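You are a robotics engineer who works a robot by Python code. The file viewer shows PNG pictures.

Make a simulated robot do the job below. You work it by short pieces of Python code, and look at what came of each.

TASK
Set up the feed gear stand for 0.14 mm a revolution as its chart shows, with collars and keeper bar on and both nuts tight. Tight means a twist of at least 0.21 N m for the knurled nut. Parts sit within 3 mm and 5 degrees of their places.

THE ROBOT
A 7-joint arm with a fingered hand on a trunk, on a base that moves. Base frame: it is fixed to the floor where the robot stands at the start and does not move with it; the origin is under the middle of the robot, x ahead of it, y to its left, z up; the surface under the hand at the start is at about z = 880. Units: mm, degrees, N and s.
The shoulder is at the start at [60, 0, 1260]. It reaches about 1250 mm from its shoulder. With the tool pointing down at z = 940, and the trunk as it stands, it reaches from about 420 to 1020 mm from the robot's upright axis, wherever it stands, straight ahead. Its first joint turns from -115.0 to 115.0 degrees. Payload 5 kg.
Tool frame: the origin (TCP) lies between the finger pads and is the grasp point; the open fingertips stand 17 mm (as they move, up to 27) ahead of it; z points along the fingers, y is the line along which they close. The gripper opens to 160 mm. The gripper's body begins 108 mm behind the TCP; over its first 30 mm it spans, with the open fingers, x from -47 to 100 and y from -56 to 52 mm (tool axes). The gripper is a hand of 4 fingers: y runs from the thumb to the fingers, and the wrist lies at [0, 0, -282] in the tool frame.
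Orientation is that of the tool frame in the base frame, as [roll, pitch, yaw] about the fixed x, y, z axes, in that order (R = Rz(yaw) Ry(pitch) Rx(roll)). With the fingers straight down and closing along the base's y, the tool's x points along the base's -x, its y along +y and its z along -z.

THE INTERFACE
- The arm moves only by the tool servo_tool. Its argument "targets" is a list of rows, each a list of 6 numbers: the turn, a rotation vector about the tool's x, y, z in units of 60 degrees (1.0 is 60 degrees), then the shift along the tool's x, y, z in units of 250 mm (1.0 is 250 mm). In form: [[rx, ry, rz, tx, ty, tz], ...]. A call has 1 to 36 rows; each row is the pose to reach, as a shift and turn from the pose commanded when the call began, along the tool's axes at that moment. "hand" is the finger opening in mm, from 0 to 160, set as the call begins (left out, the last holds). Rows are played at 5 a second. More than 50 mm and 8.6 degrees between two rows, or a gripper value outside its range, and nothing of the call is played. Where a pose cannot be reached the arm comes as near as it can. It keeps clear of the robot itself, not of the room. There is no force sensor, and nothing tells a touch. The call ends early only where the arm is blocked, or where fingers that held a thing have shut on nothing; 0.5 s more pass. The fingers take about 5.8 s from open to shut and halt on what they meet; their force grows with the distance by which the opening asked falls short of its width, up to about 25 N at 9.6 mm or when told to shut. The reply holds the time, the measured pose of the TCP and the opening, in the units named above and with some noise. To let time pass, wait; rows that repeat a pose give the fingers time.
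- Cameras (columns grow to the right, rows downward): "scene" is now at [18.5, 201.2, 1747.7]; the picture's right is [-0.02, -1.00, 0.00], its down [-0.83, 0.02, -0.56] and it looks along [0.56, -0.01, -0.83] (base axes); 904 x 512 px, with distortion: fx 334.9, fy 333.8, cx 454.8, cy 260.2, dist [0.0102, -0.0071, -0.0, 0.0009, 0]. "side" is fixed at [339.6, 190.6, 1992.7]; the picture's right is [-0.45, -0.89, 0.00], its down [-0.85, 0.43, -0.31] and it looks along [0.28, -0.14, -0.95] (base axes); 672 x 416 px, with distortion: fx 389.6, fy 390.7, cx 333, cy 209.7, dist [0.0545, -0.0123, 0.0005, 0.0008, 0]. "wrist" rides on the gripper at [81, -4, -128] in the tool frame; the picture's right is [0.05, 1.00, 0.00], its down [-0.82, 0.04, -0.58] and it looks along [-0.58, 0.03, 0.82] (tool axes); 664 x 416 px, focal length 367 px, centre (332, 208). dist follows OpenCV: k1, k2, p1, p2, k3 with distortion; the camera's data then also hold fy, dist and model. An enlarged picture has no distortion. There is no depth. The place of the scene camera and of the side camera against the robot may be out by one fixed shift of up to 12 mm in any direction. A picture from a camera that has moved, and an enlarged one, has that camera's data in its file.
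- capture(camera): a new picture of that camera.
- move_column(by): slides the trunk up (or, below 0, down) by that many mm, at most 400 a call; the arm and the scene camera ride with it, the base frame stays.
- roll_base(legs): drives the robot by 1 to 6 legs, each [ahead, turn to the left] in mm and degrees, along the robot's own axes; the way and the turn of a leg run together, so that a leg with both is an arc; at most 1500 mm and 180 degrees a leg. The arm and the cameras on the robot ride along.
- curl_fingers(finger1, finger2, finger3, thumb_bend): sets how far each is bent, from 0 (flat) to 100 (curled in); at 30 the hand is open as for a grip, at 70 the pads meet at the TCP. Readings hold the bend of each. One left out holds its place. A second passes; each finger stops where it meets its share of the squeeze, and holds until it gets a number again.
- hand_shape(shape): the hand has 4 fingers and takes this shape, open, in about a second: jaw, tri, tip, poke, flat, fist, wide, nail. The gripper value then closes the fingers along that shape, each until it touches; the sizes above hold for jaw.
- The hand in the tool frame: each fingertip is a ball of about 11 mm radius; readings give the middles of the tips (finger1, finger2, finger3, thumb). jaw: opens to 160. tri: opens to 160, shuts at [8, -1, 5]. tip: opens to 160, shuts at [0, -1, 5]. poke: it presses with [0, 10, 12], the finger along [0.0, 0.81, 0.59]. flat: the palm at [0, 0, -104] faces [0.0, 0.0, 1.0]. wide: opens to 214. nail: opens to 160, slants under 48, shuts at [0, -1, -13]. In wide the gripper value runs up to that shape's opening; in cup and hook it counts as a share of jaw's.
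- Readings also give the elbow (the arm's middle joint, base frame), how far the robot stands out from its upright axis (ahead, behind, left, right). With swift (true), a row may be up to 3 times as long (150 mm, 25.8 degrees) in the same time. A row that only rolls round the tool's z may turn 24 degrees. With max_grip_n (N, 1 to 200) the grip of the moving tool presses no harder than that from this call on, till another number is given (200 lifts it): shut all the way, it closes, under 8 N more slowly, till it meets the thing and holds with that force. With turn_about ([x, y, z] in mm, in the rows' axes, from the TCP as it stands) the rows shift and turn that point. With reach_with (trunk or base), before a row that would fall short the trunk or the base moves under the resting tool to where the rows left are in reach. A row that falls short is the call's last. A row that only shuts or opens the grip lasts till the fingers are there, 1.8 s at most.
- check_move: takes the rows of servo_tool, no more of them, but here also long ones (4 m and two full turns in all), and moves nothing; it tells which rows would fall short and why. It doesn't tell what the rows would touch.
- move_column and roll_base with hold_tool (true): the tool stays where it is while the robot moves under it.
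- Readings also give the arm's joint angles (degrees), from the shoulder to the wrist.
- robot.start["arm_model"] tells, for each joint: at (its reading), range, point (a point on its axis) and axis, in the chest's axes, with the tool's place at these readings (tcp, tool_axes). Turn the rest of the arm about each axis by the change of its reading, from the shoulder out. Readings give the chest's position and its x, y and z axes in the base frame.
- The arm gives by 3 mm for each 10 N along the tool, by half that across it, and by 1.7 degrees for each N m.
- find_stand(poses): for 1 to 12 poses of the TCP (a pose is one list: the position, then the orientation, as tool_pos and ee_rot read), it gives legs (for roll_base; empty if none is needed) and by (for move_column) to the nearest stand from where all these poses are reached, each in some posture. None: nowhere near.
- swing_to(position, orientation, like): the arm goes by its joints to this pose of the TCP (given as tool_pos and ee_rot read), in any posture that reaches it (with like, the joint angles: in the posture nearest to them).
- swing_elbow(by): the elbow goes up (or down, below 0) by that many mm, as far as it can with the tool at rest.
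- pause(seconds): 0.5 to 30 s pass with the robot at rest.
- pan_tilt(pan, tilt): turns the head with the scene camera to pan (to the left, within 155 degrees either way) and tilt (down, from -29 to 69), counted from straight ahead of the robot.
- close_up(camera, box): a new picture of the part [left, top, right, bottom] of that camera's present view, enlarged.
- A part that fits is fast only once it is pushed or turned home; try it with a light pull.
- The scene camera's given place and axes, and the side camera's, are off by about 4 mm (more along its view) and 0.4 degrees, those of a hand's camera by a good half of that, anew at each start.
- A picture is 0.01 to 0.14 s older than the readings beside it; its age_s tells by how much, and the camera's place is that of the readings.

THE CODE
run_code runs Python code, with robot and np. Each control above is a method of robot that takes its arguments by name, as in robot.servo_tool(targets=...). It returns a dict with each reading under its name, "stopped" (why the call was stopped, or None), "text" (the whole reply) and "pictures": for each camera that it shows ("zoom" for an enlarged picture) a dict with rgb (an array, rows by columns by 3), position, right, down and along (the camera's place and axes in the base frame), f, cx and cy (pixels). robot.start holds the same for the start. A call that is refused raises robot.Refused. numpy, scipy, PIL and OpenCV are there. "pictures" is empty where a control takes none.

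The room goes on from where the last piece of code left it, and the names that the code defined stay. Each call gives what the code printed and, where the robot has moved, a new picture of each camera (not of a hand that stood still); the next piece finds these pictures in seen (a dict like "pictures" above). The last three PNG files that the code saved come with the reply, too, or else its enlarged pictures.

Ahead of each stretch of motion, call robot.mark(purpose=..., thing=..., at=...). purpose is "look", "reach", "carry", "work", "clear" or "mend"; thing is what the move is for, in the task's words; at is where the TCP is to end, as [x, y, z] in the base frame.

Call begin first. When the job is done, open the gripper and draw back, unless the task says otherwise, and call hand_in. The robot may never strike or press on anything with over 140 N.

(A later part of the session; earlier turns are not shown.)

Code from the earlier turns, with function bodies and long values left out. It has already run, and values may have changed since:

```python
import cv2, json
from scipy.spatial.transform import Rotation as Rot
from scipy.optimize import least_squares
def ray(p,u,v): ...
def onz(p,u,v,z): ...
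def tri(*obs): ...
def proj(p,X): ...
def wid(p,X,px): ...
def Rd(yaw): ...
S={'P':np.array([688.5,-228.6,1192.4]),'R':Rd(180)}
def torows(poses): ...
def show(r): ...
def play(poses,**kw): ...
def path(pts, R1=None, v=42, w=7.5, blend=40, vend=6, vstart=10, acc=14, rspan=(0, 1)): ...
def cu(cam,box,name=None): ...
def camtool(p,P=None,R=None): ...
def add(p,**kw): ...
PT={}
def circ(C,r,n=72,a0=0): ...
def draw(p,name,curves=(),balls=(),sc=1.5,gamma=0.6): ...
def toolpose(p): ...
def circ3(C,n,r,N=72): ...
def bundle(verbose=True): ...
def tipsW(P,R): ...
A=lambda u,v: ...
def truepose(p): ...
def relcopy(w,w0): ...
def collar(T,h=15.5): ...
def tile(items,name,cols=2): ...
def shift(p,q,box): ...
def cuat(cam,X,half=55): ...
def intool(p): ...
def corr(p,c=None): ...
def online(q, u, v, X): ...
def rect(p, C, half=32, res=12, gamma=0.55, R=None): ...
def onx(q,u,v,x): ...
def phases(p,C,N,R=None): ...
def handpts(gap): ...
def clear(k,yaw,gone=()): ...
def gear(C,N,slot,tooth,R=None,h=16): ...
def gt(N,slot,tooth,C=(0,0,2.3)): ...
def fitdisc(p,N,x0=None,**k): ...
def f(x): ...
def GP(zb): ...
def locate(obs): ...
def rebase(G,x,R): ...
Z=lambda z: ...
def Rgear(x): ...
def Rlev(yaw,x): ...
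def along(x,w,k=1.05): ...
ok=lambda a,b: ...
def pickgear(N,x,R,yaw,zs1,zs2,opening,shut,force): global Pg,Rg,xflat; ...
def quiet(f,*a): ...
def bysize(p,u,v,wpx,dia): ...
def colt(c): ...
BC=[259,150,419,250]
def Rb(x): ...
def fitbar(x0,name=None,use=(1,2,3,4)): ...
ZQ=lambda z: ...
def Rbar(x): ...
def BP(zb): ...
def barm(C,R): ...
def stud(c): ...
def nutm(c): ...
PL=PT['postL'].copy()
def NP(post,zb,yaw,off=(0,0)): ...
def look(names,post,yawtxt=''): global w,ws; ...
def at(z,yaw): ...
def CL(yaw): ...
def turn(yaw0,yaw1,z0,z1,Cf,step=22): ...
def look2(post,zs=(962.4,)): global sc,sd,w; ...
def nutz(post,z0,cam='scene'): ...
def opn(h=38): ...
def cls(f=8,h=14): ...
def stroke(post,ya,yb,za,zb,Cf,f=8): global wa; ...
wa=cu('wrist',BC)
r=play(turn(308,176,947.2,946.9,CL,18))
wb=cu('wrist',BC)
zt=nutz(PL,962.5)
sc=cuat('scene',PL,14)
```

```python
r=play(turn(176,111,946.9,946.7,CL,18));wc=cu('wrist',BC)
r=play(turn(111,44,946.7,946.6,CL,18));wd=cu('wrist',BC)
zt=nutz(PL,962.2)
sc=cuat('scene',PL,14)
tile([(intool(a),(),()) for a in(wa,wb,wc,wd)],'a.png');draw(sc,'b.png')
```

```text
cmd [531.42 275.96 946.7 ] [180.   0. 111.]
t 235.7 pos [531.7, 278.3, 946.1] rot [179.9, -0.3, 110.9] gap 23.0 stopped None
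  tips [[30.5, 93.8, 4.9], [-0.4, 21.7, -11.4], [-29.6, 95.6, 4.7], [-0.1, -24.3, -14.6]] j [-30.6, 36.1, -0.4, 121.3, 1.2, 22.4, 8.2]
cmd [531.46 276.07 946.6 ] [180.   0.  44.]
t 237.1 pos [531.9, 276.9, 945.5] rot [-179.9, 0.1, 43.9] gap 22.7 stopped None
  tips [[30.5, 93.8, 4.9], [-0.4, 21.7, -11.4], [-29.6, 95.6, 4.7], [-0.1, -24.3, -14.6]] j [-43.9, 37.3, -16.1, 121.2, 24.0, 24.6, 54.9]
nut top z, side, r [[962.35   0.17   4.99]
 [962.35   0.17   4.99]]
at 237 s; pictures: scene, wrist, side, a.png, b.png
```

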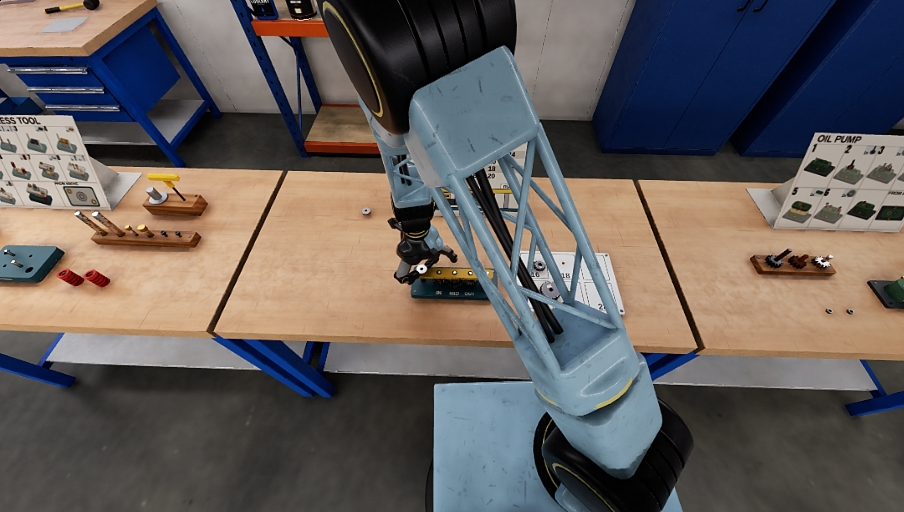

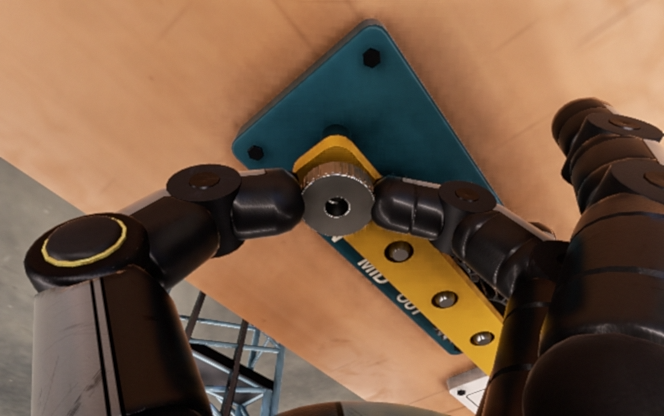

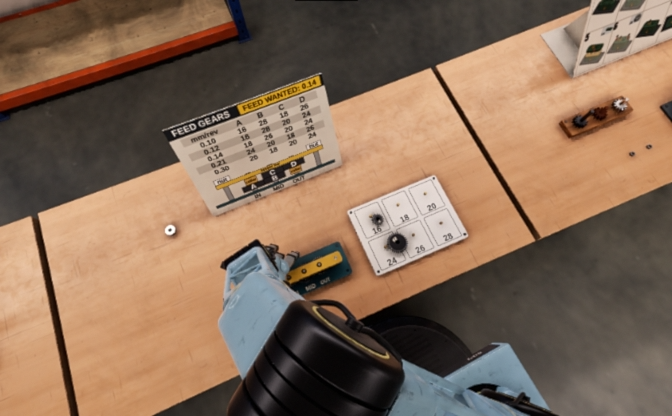

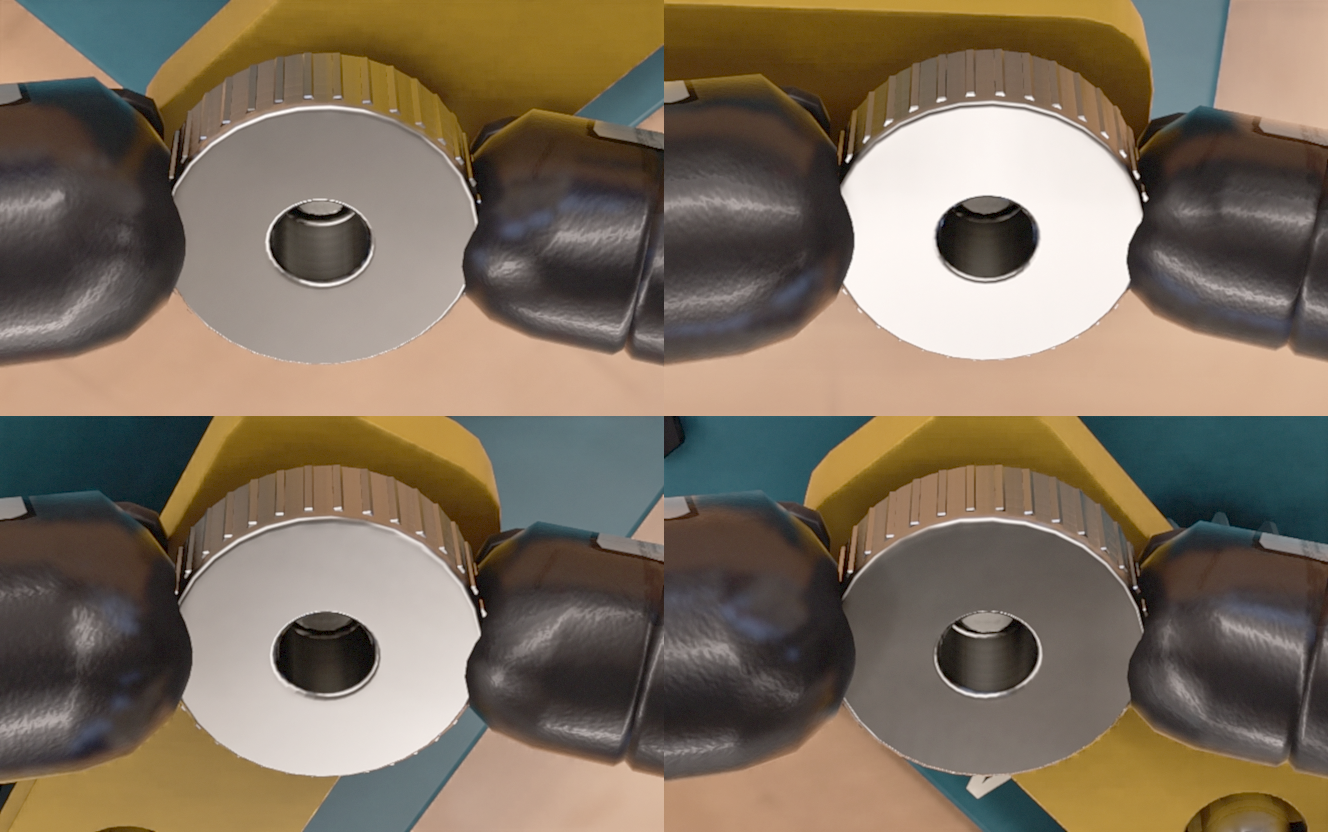

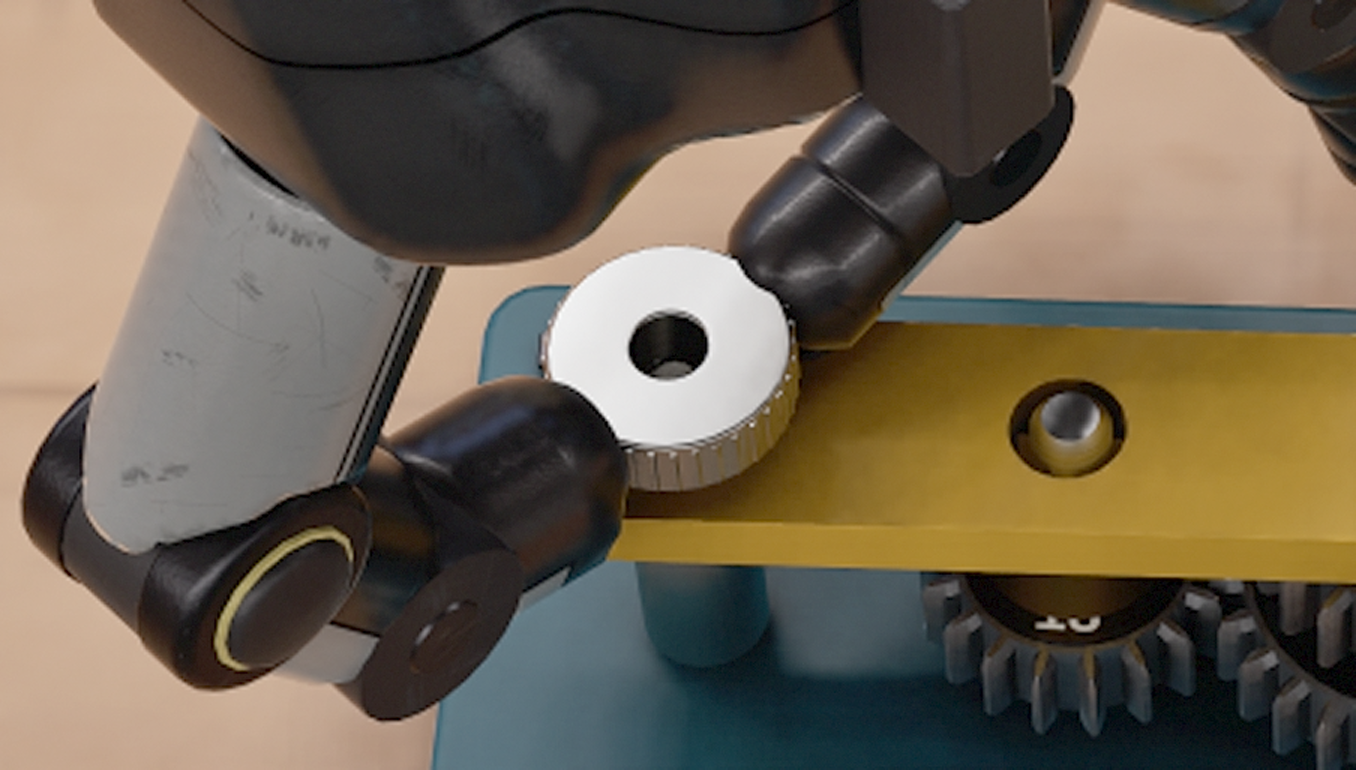

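```python
def ribs(p,c=(0,-0.1,-16)):
    q=intool(p);a=np.radians(np.linspace(-35,35,281));g=p['rgb'].astype(np.float32).mean(2);pr=[]
    for dz in np.linspace(2.5,7.5,11):
        uv=proj(q,np.c_[c[0]+14.9*np.cos(a),c[1]+14.9*np.sin(a),0*a+c[2]+dz])
        pr.append(cv2.remap(g,(uv[None,:,0]-.5).astype(np.float32),(uv[None,:,1]-.5).astype(np.float32),cv2.INTER_LINEAR)[0])
    e=abs(np.gradient(np.mean(pr,0)));e=np.minimum(e,np.percentile(e,90));h=((e-e.mean())*np.exp(36j*a)).sum()
    return round(float(np.degrees(np.angle(h))/36),2),round(float(abs(h)/e.sum()),2)
print([ribs(a) for a in(wa,wb,wc,wd)])
def tighten(yaws,z,Cf):
    global W
    W=[cu('wrist',BC)];ph=ribs(W[0])[0];print('ribs',ribs(W[0]))
    for y0,y1 in zip(yaws[:-1],yaws[1:]):
        r=play(turn(y0,y1,S['P'][2],z,Cf,18));W.append(cu('wrist',BC));p2=ribs(W[-1]);print('ribs',y1,p2)
        if r['stopped'] or abs((p2[0]-ph+5)%10-5)>1.3 or r['finger_gap']<19: break
        ph=p2[0]
    tile([(intool(a),(),()) for a in W],'a.png',3);return y1
r=opn();assert r['finger_gap']>=33
r=play(turn(44,308,946.9,946.8,CL,23.5))
r=cls(22,10)
yl=tighten([308,243,178,113,48],946.4,CL)
```

```text
[(2.19, 0.45), (1.14, 0.35), (2.25, 0.44), (1.46, 0.45)]
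cmd [531.46 276.07 946.6 ] [180.   0.  44.]
t 238.8 pos [532.4, 276.9, 946.8] rot [-179.9, 0.1, 44.0] gap 38.3 stopped None
  tips [[29.8, 123.1, -12.3], [0.3, 30.3, -12.2], [-29.7, 124.1, -13.0], [0.1, -31.8, -13.3]] j [-44.0, 37.2, -16.2, 121.1, 23.9, 24.7, 54.9]
cmd [531.79 277.03 946.8 ] [180.   0. -52.]
t 241.8 pos [530.7, 278.3, 947.3] rot [-179.9, -0.4, -51.5] gap 38.0 stopped None
  tips [[29.9, 124.0, -14.2], [0.7, 28.7, -11.0], [-29.8, 125.3, -15.3], [0.1, -31.8, -13.3]] j [5.6, 46.1, 44.7, 121.3, -57.8, 37.2, -138.1]
cmd [531.79 277.03 946.8 ] [180.   0. -52.]
t 243.1 pos [529.7, 277.7, 946.0] rot [-179.9, -0.2, -51.9] gap 24.5 stopped None
  tips [[30.2, 111.7, -5.1], [-0.1, 22.5, -13.2], [-30.2, 112.9, -5.6], [-0.1, -25.4, -15.7]] j [5.5, 46.2, 44.5, 121.3, -57.8, 37.0, -137.7]
ribs (3.3, 0.41)
cmd [531.83 277.15 946.4 ] [-180.    0. -117.]
t 244.6 pos [532.1, 279.0, 946.8] rot [179.8, -0.1, -116.9] gap 23.4 stopped None
  tips [[29.5, 95.0, 3.6], [0.0, 21.9, -12.2], [-30.2, 96.5, 3.5], [-0.1, -25.4, -15.7]] j [-4.9, 40.6, 31.0, 121.1, -42.7, 29.5, -84.9]
ribs 243 (3.32, 0.48)
cmd [531.63 276.57 946.4 ] [180.   0. 178.]
t 246.0 pos [532.2, 278.5, 946.0] rot [180.0, -0.2, 177.8] gap 23.4 stopped None
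  tips [[29.5, 95.0, 3.6], [0.0, 21.9, -12.2], [-30.2, 96.5, 3.5], [-0.1, -25.4, -15.7]] j [-17.1, 37.4, 15.9, 120.9, -23.2, 24.7, -36.7]
ribs 178 (2.88, 0.56)
cmd [531.42 275.97 946.4 ] [180.   0. 113.]
t 247.3 pos [533.2, 276.7, 946.2] rot [180.0, -0.3, 112.9] gap 22.9 stopped None
  tips [[29.5, 95.0, 3.6], [0.0, 21.9, -12.2], [-30.2, 96.5, 3.5], [-0.2, -25.9, -14.6]] j [-29.4, 36.2, 1.0, 121.1, -0.8, 22.7, 8.1]
ribs 113 (2.16, 0.52)
cmd [531.45 276.04 946.4 ] [180.   0.  48.]
t 248.7 pos [529.3, 275.3, 946.0] rot [179.8, -0.2, 47.9] gap 23.1 stopped None
  tips [[29.5, 95.0, 3.6], [0.5, 21.7, -11.8], [-30.2, 96.5, 3.5], [0.2, -24.2, -14.5]] j [-42.3, 36.8, -14.2, 121.7, 21.6, 23.5, 53.1]
ribs 48 (-0.73, 0.48)
at 249 s; pictures: scene, wrist, side, a.png
```

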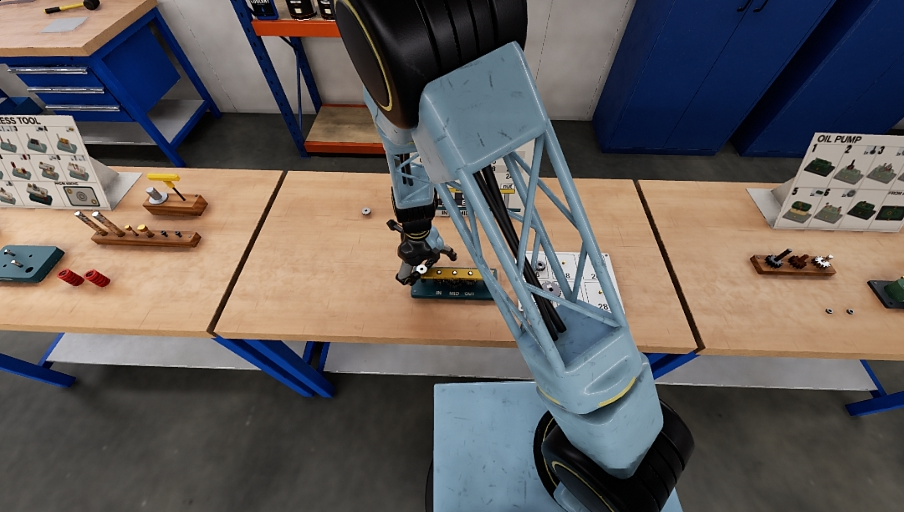

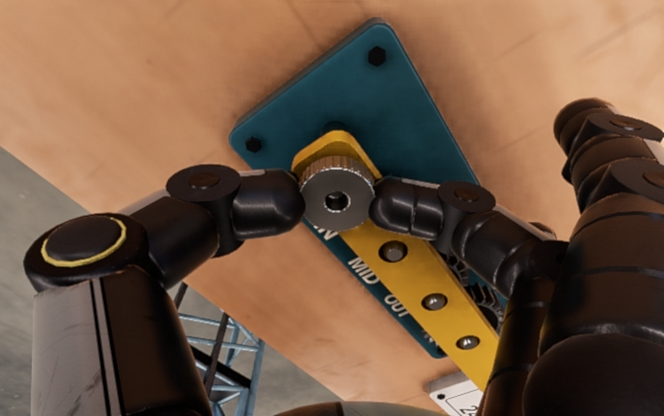

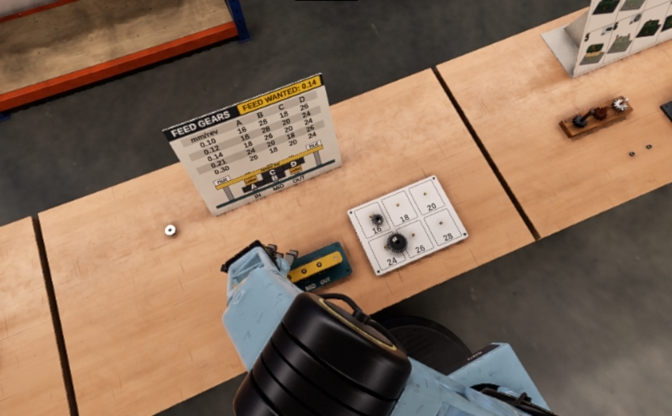

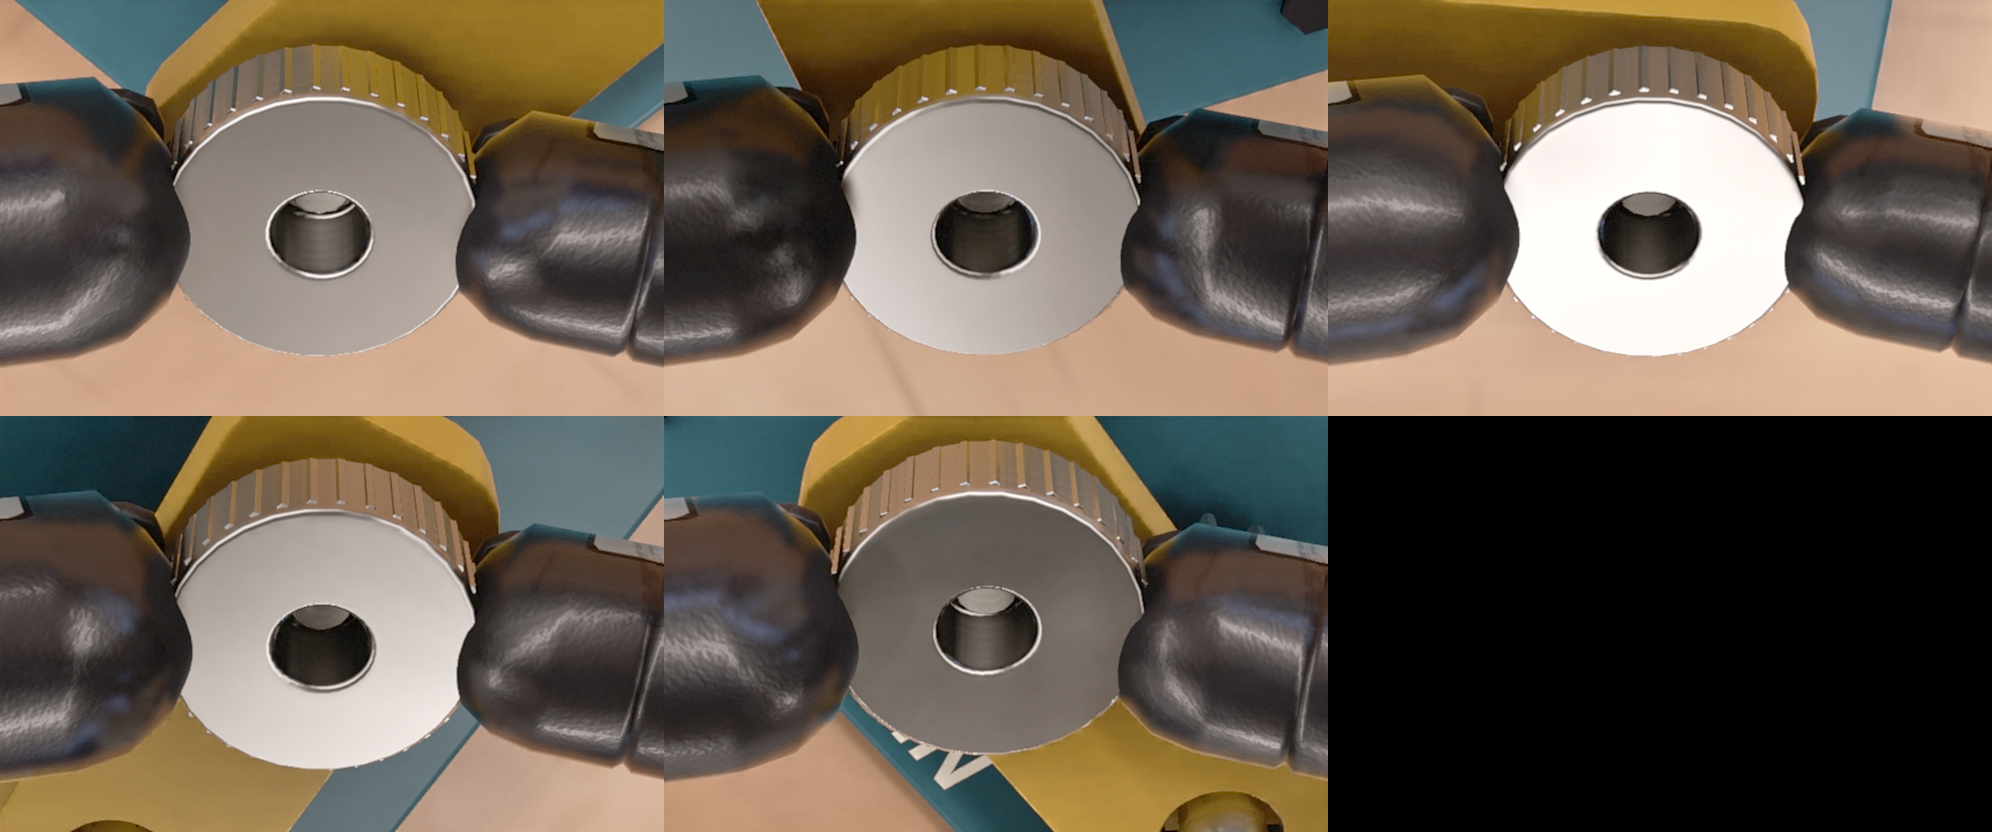

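```python
zt=nutz(PL,961.5)
names=['boltNL','boltFL','IN','MID','OUT'];look(names,PL)
draw(cuat('scene',PL,14),'a.png',sc=2)
print(S['r']['text'])
```

```text
nut top z, side, r [[961.35   0.27   5.02]
 [961.35   0.27   5.02]]
[array([331. , 206.6]), array([334.7, 206.6]), array([329.8, 208.4]), array([333.5, 208.6]), array([329.7, 205.7])]
time: 248.7
tool_pos: [529.3, 275.3, 946.0]
ee_rot: [179.8, -0.2, 47.9]
finger_gap: 23.1
shape: nail
bend: [27.0, 70.0, 26.0, 54.0]
fingertips: [[29.5, 95.0, 3.6], [0.5, 21.7, -11.8], [-30.2, 96.5, 3.5], [0.2, -24.2, -14.5]]
joint angles: [-42.3, 36.8, -14.2, 121.7, 21.6, 23.5, 53.1]
elbow: [311.6, 213.2, 1633.3]
joints allow a turn about the tool's z of: [160.0, -300.0]
trunk travel left (down, up): [-614.0, 376.0]
robot x, y, heading: [-1.3, -1.9, -0.0]
stands out: [637.0, 310.0, 364.0, 350.0]
chest position: [-0.1, -0.1, 1259.0]
chest axes: [[1.0, -0.0001, -0.0002], [0.0001, 1.0, 0.0001], [0.0002, -0.0001, 1.0]]
head pan, tilt: [-1.4, 56.1]
at 249 s; pictures: b.png, a.png
```

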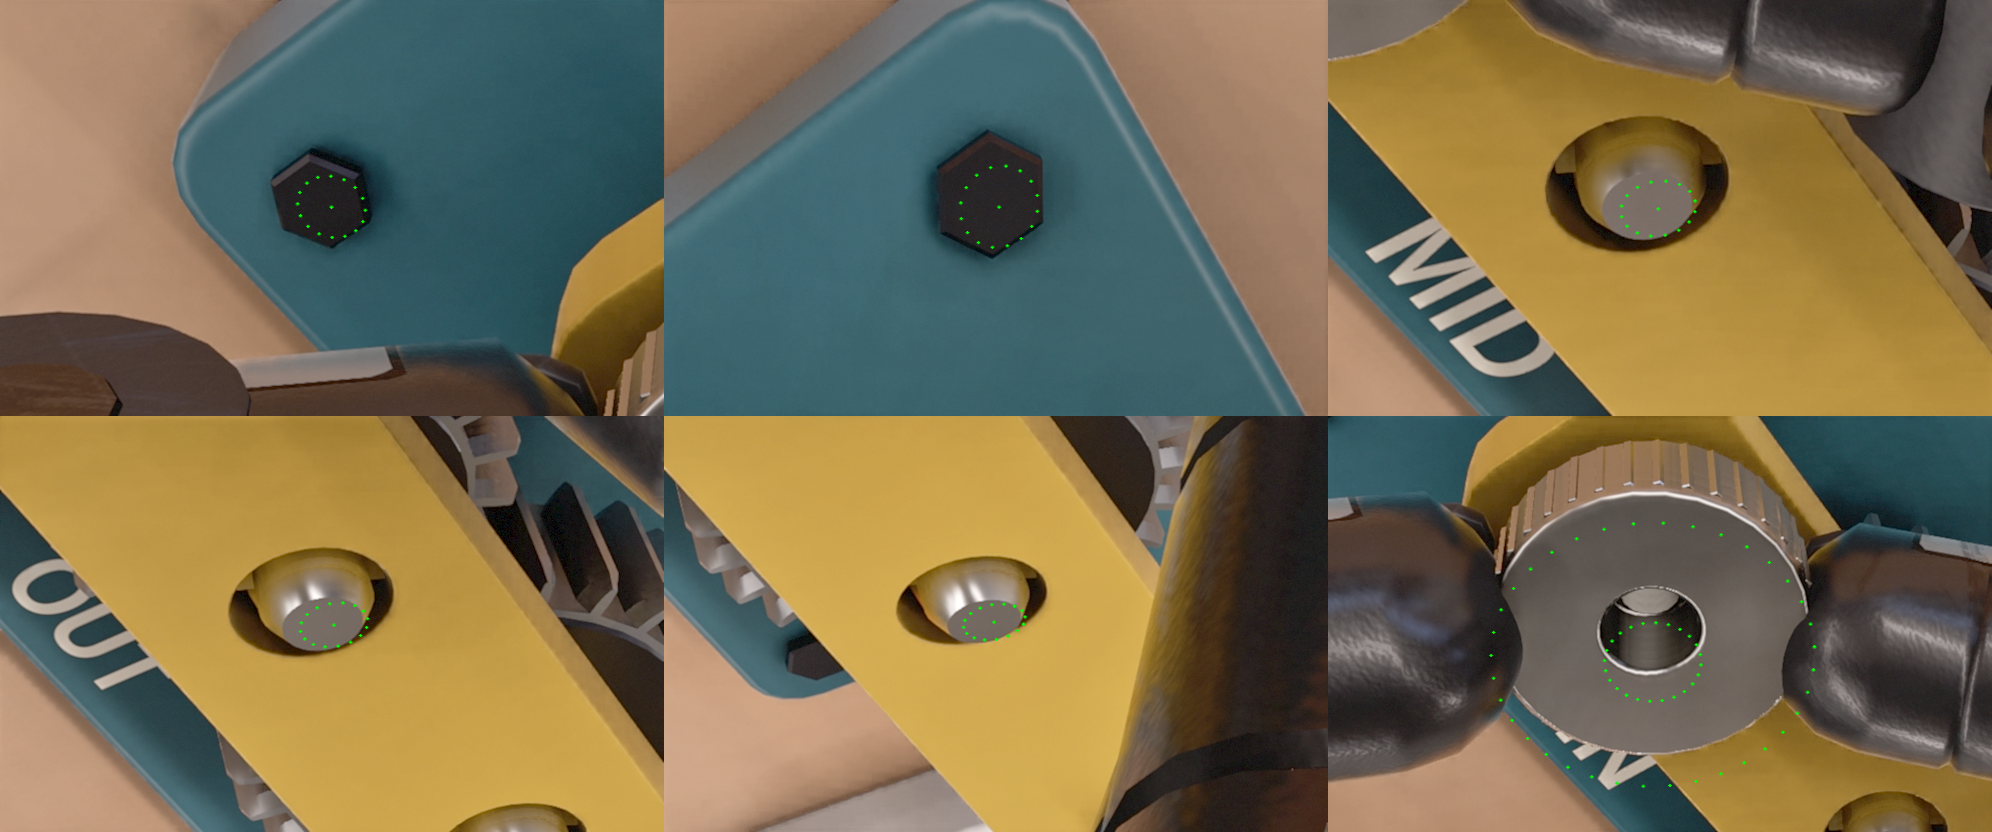

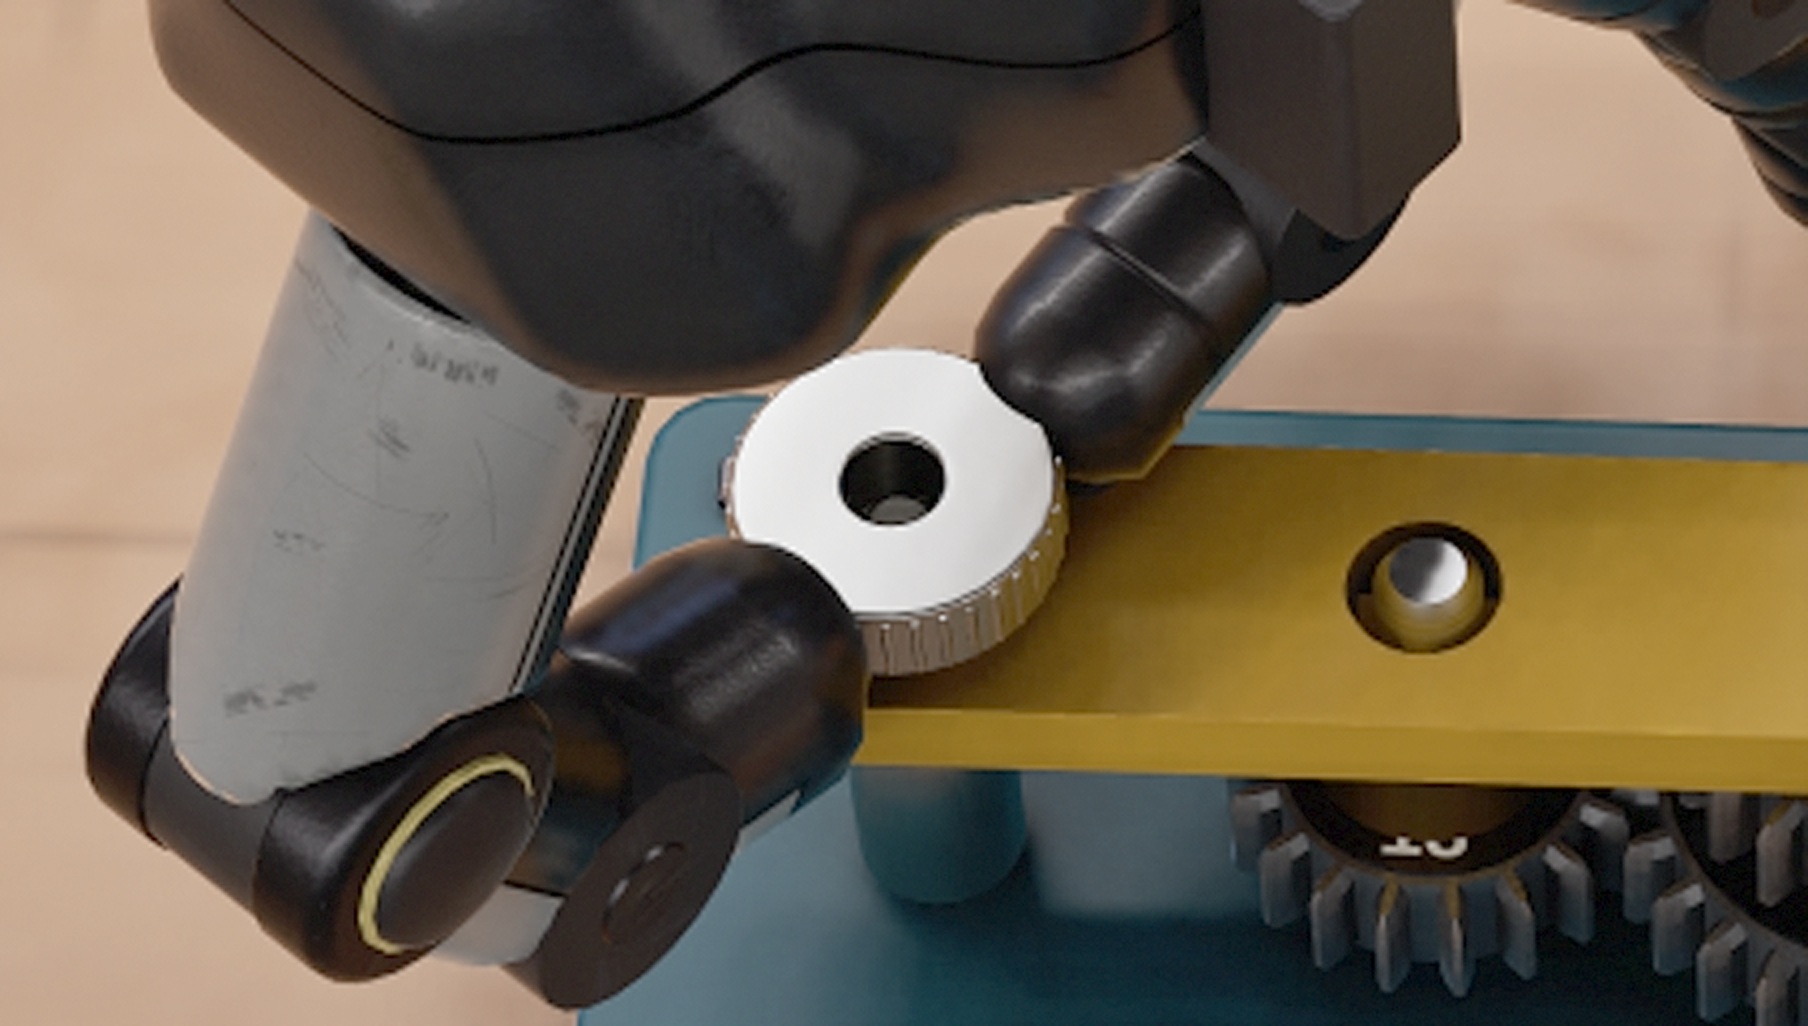

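```python
def bore(p):
    # centre of the bore's bright rim in a wrist close-up, as a point in the tool frame
    q=intool(p);g=cv2.GaussianBlur(p['rgb'].astype(np.float32).mean(2),(0,0),1)
    a=np.radians(np.linspace(60,300,60));best=None
    for cx in np.arange(-5,6,0.1):
        for cy in np.arange(-2.5,2.5,0.1):
            v=[]
            for r_ in (4.4,5.3):
                uv=proj(q,np.c_[cx+r_*np.cos(a),cy+r_*np.sin(a),0*a-15.3]);v.append(cv2.remap(g,(uv[None,:,0]-.5).astype(np.float32),(uv[None,:,1]-.5).astype(np.float32),cv2.INTER_LINEAR)[0])
            s_=np.sqrt(v[1]).sum()-np.sqrt(v[0]).sum()
            if best is None or s_>best[0]: best=(s_,cx,cy)
    return np.array([best[1],best[2],-15.3])
W2=[W[-2],W[-1]]
for y in (43,38):
    r=play([(np.r_[CL(y),946.4],Rd(y+2.5)),(np.r_[CL(y),946.4],Rd(y))],max_grip_n=25);W2.append(cu('wrist',BC))
for a in W2:
    c=bore(a);print(c,ribs(a,c),toolpose(a)[1].as_euler('xyz',degrees=True))
tile([(intool(a),(),()) for a in W2],'a.png',2)
```

```text
cmd [531.46 276.07 946.4 ] [180.   0.  43.]
t 249.5 pos [529.1, 275.0, 945.2] rot [-179.9, -0.2, 43.0] gap 23.1 stopped None
  tips [[29.5, 95.0, 3.6], [0.5, 21.7, -11.8], [-29.5, 94.2, 5.0], [0.2, -24.2, -14.5]] j [-43.1, 37.0, -15.2, 121.7, 23.2, 23.8, 56.3]
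cmd [531.47 276.12 946.4 ] [180.   0.  38.]
t 250.2 pos [528.7, 275.0, 945.1] rot [-179.8, -0.1, 38.3] gap 22.9 stopped None
  tips [[29.5, 95.0, 3.6], [-0.1, 21.0, -12.5], [-29.5, 94.2, 5.0], [0.2, -24.2, -14.5]] j [-43.8, 37.1, -16.2, 121.8, 24.8, 24.1, 59.5]
[  0.4  -0.3 -15.3] (2.87, 0.49) [-179.97   -0.29  112.79]
[  2.3  -0.4 -15.3] (0.03, 0.46) [179.95  -0.23  47.78]
[  3.5  -0.5 -15.3] (-4.03, 0.49) [-179.94   -0.09   42.87]
[  3.7  -0.6 -15.3] (1.04, 0.42) [-179.77   -0.03   38.31]
at 250 s; pictures: scene, wrist, side, a.png
```

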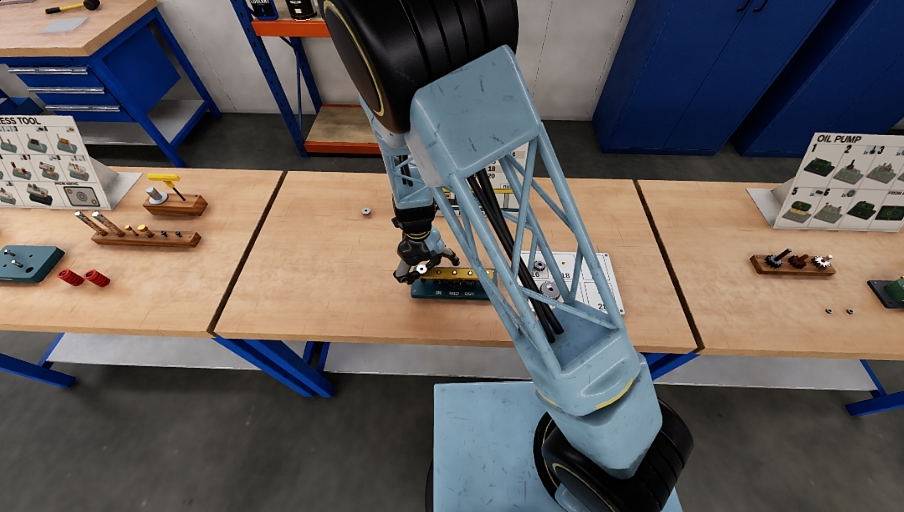

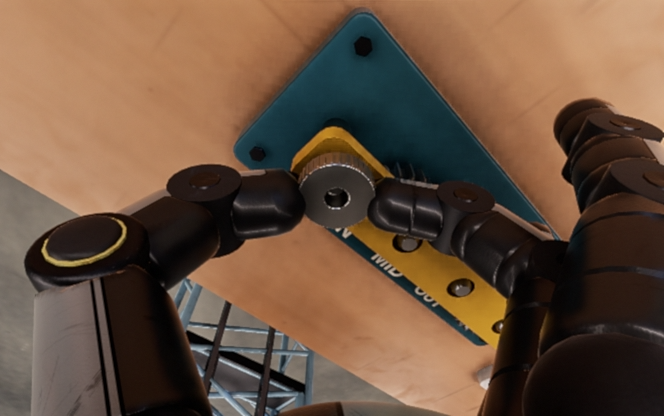

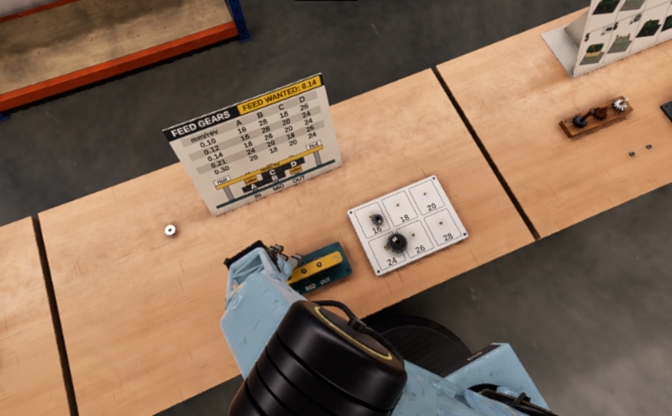

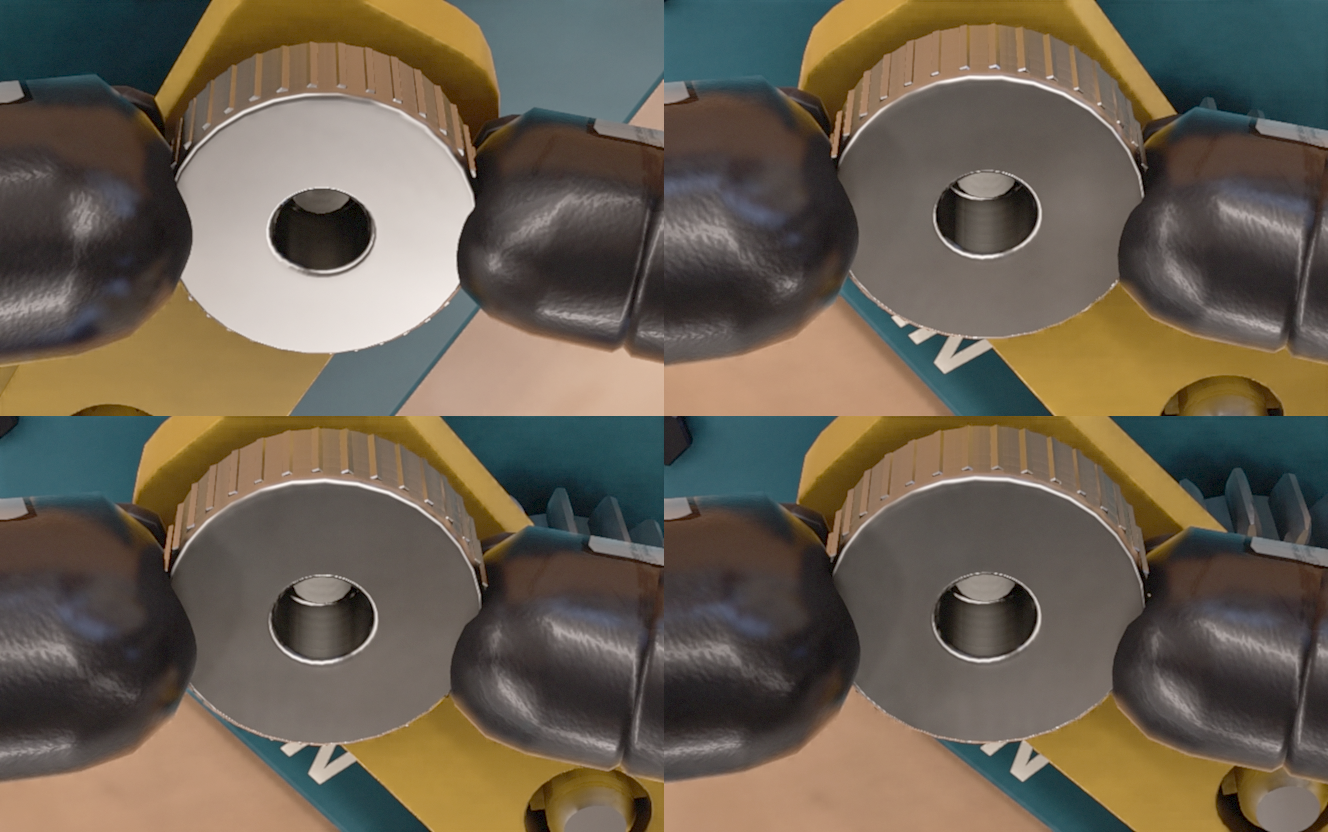

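```python
def lmshots(names,boxes=None):
    b=robot.capture(camera='wrist')['pictures']['wrist'];b['cam']='wrist'
    if boxes is None:
        boxes=[]
        for n in names:
            u,v=proj(corr(b),PT[n]);u=np.clip(u,56,608);v=np.clip(v,36,380);boxes.append([u-55,v-34.5,u+55,v+34.5])
    return [cu('wrist',bx) for bx in boxes],boxes
def springback(names,A_,B_):
    obs=[];P,R=toolpose(A_[0])
    for n,a,b in zip(names,A_,B_):
        u,v=proj(corr(a),PT[n]);u=int(np.clip(u,90,574));v=int(np.clip(v,80,336))
        ga=a['rgb'].astype(np.float32).mean(2);gb=b['rgb'].astype(np.float32).mean(2)
        m=cv2.matchTemplate(gb,ga[v-70:v+70,u-80:u+80],cv2.TM_CCOEFF_NORMED);j,i=np.unravel_index(m.argmax(),m.shape)
        if not(0<j<m.shape[0]-1 and 0<i<m.shape[1]-1) or m.max()<0.8: print('skip',n,m.max());continue
        sp=lambda l,c,r_:(l-r_)/(2*(l-2*c+r_))
        d=np.array([i+sp(*m[j,i-1:i+2])-(u-80),j+sp(*m[j-1:j+2,i])-(v-70)]);print(n,d.round(1),m.max().round(2))
        obs.append((intool(a),R.inv().apply(PT[n]-P),d))
    def f(e): return np.r_[np.concatenate([proj(q,Rot.from_rotvec(e[:3],degrees=True).inv().apply(X-e[3:]))-proj(q,X)-d for q,X,d in obs]),e[:2]*0.3]
    s=least_squares(f,np.zeros(6));print('tool moved: turn',s.x[:3].round(3),'shift',s.x[3:].round(2),'rms',np.sqrt(np.mean(s.fun**2)).round(2));return s.x
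names=['boltNL','boltFL','IN','MID']
A_,bx=lmshots(names)
r=opn()
B_,_=lmshots(names,bx)
e=springback(names,A_,B_)
w=cu('wrist',BC);c=bore(w);print(c,ribs(w,c))
tile([(intool(a),(),()) for a in A_+B_],'a.png',4)
```

```text
cmd [531.47 276.12 946.4 ] [180.   0.  38.]
t 251.9 pos [530.3, 276.1, 946.0] rot [-179.9, -0.1, 38.3] gap 38.8 stopped None
  tips [[30.2, 124.4, -14.0], [-0.9, 30.1, -12.1], [-29.7, 120.7, -11.5], [-0.3, -32.1, -13.8]] j [-44.2, 37.2, -16.4, 121.5, 24.8, 24.3, 59.9]
boltNL [14.9 28. ] 0.84
boltFL [ 8.4 39.8] 0.99
IN [ 6.8 23.5] 0.88
MID [ 4. 18.] 0.94
tool moved: turn [-0.02  0.07  0.11] shift [ 2.82 -1.07 -0.49] rms 0.1
[  1.    0.5 -15.3] (0.89, 0.5)
at 252 s; pictures: scene, wrist, side
```

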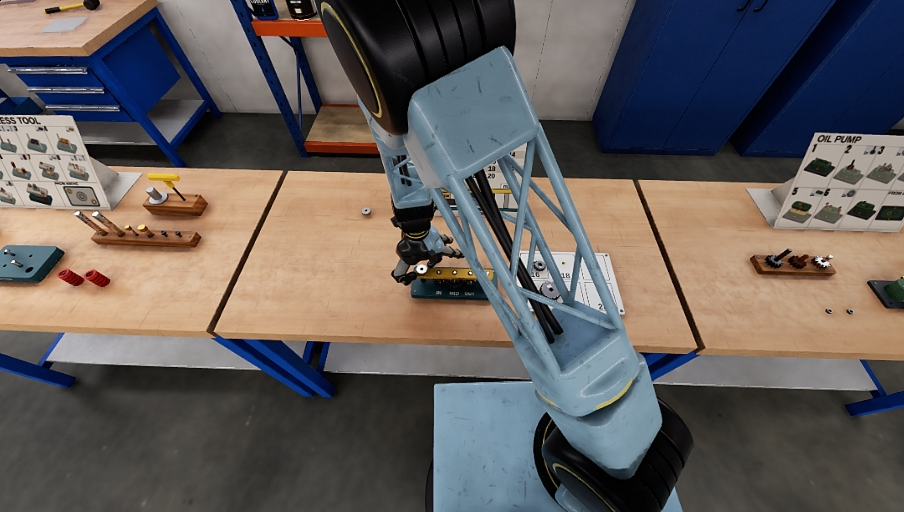

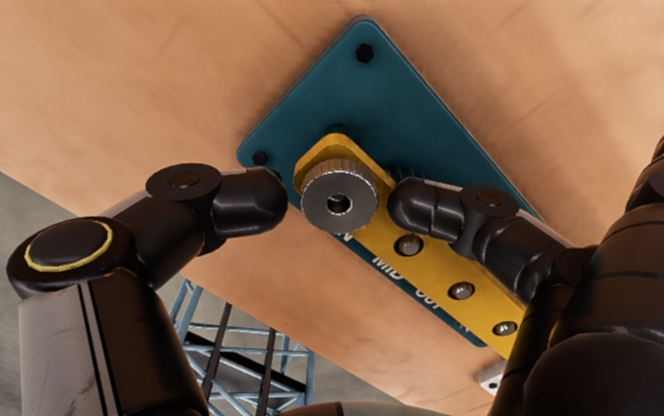

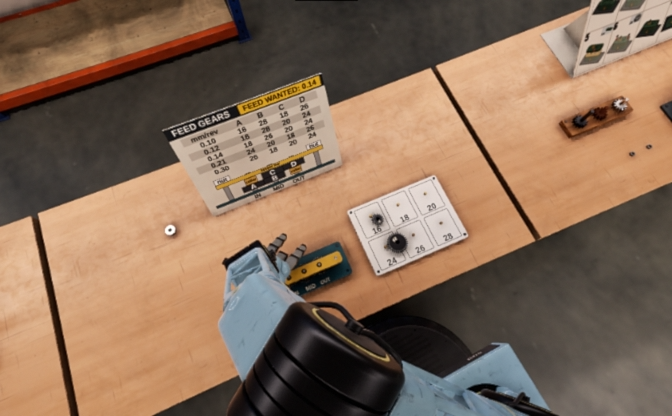

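```python
a=seen['scene'];a['cam']='scene';b=seen['side'];b['cam']='side'
print(tri((a,398.5,121),(b,163,129)),tri((a,402.5,215),(b,214,214.5)))
PR=PT['postR'].copy();n2=PT['nut2']
poses=[(np.r_[S['P'][:2],990],S['R']),(np.array([620,470,990]),Rd(90)),(np.r_[n2[:2],950],Rd(131)),(np.r_[n2[:2],880],Rd(131)),(np.r_[n2[:2],950],Rd(131)),(np.array([600,470,1000]),Rd(131)),(np.r_[PR[:2],1000],Rd(131)),(np.r_[PR[:2],950],Rd(131))]+[(np.r_[PR[:2],950],Rd(y)) for y in (60,0,-60,-100,-110,-120,-130,-135)]
print(robot.check_move(targets=torows(poses))['text'])
```

```text
(array([ 983.92,  352.81, 1111.83]), [3.9, 3.9]) (array([825.28, 362.11, 844.15]), [6.52, 6.52])
every row is in reach
fingertips at the last pose, as now bent (base frame): [[410.0, 159.0, 964.0], [498.0, 114.0, 962.0], [455.0, 200.0, 961.0], [542.0, 71.0, 964.0]]
at 252 s; pictures: scene, wrist, side
```

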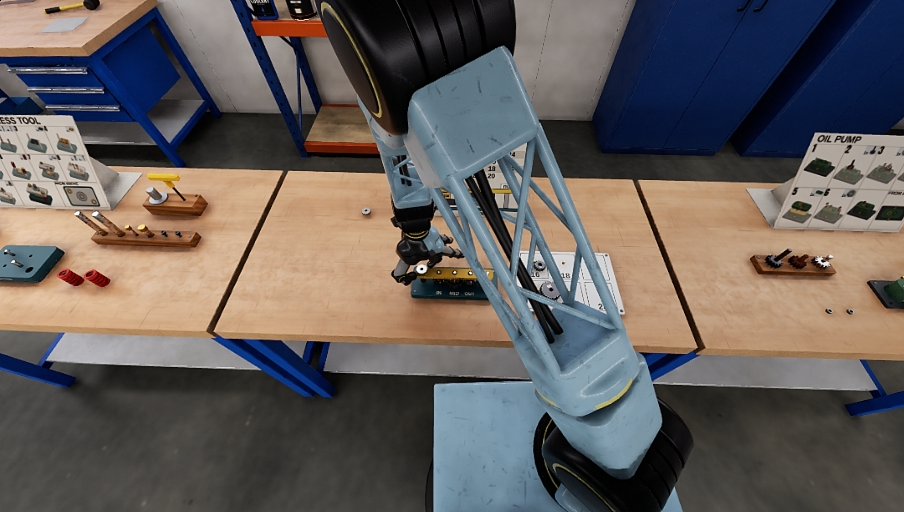

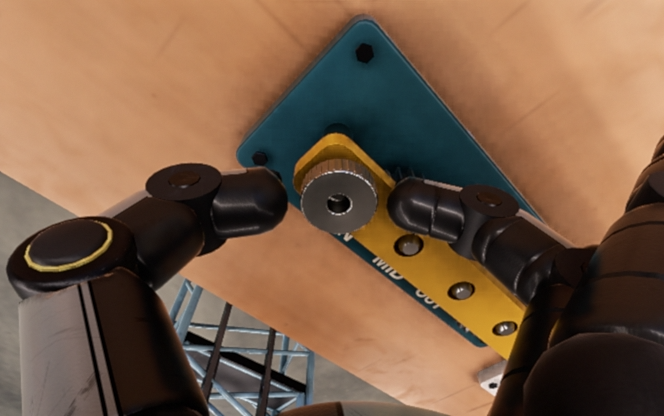

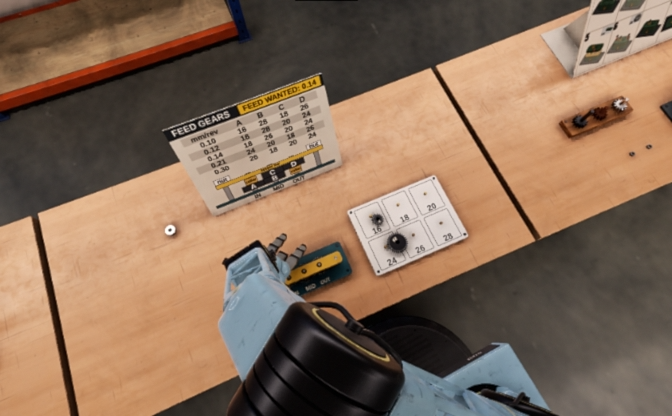

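```python
robot.mark(purpose='reach',thing='second knurled nut',at=[n2[0],n2[1],879])
tg=n2[:2]+[1,1]
ps=path([np.r_[S['P'][:2],1000],[660,450,1000],np.r_[tg,965],np.r_[tg,905]],Rd(131),blend=35,rspan=(0.06,0.8),vstart=6);print(len(ps))
r=play(ps)
w=cuat('wrist',n2,70)
zt=nutz(PL,961.5)
tile([(w,[circ(n2,14.5,36),circ(n2,4.5,24)],()),(cuat('scene',PT['MID'],45),(),()),(cuat('scene',n2,20),[circ(n2,14.5,36)],()),(cuat('side',n2,20),[circ(n2,14.5,36)],())],'a.png')
```

```text
19
cmd [818.71 479.12 905.  ] [180.   0. 131.]
t 256.2 pos [817.8, 480.9, 903.4] rot [-180.0, 0.3, 131.2] gap 38.4 stopped None
  tips [[29.3, 124.9, -15.1], [-0.9, 30.1, -12.1], [-29.3, 125.0, -14.9], [-0.3, -32.1, -13.8]] j [-31.7, 69.4, 1.6, 52.6, -1.9, 57.9, -7.8]
nut top z, side, r [[961.65   0.13   4.97]
 [961.6    0.13   4.97]]
at 256 s; pictures: scene, wrist, side, a.png
```

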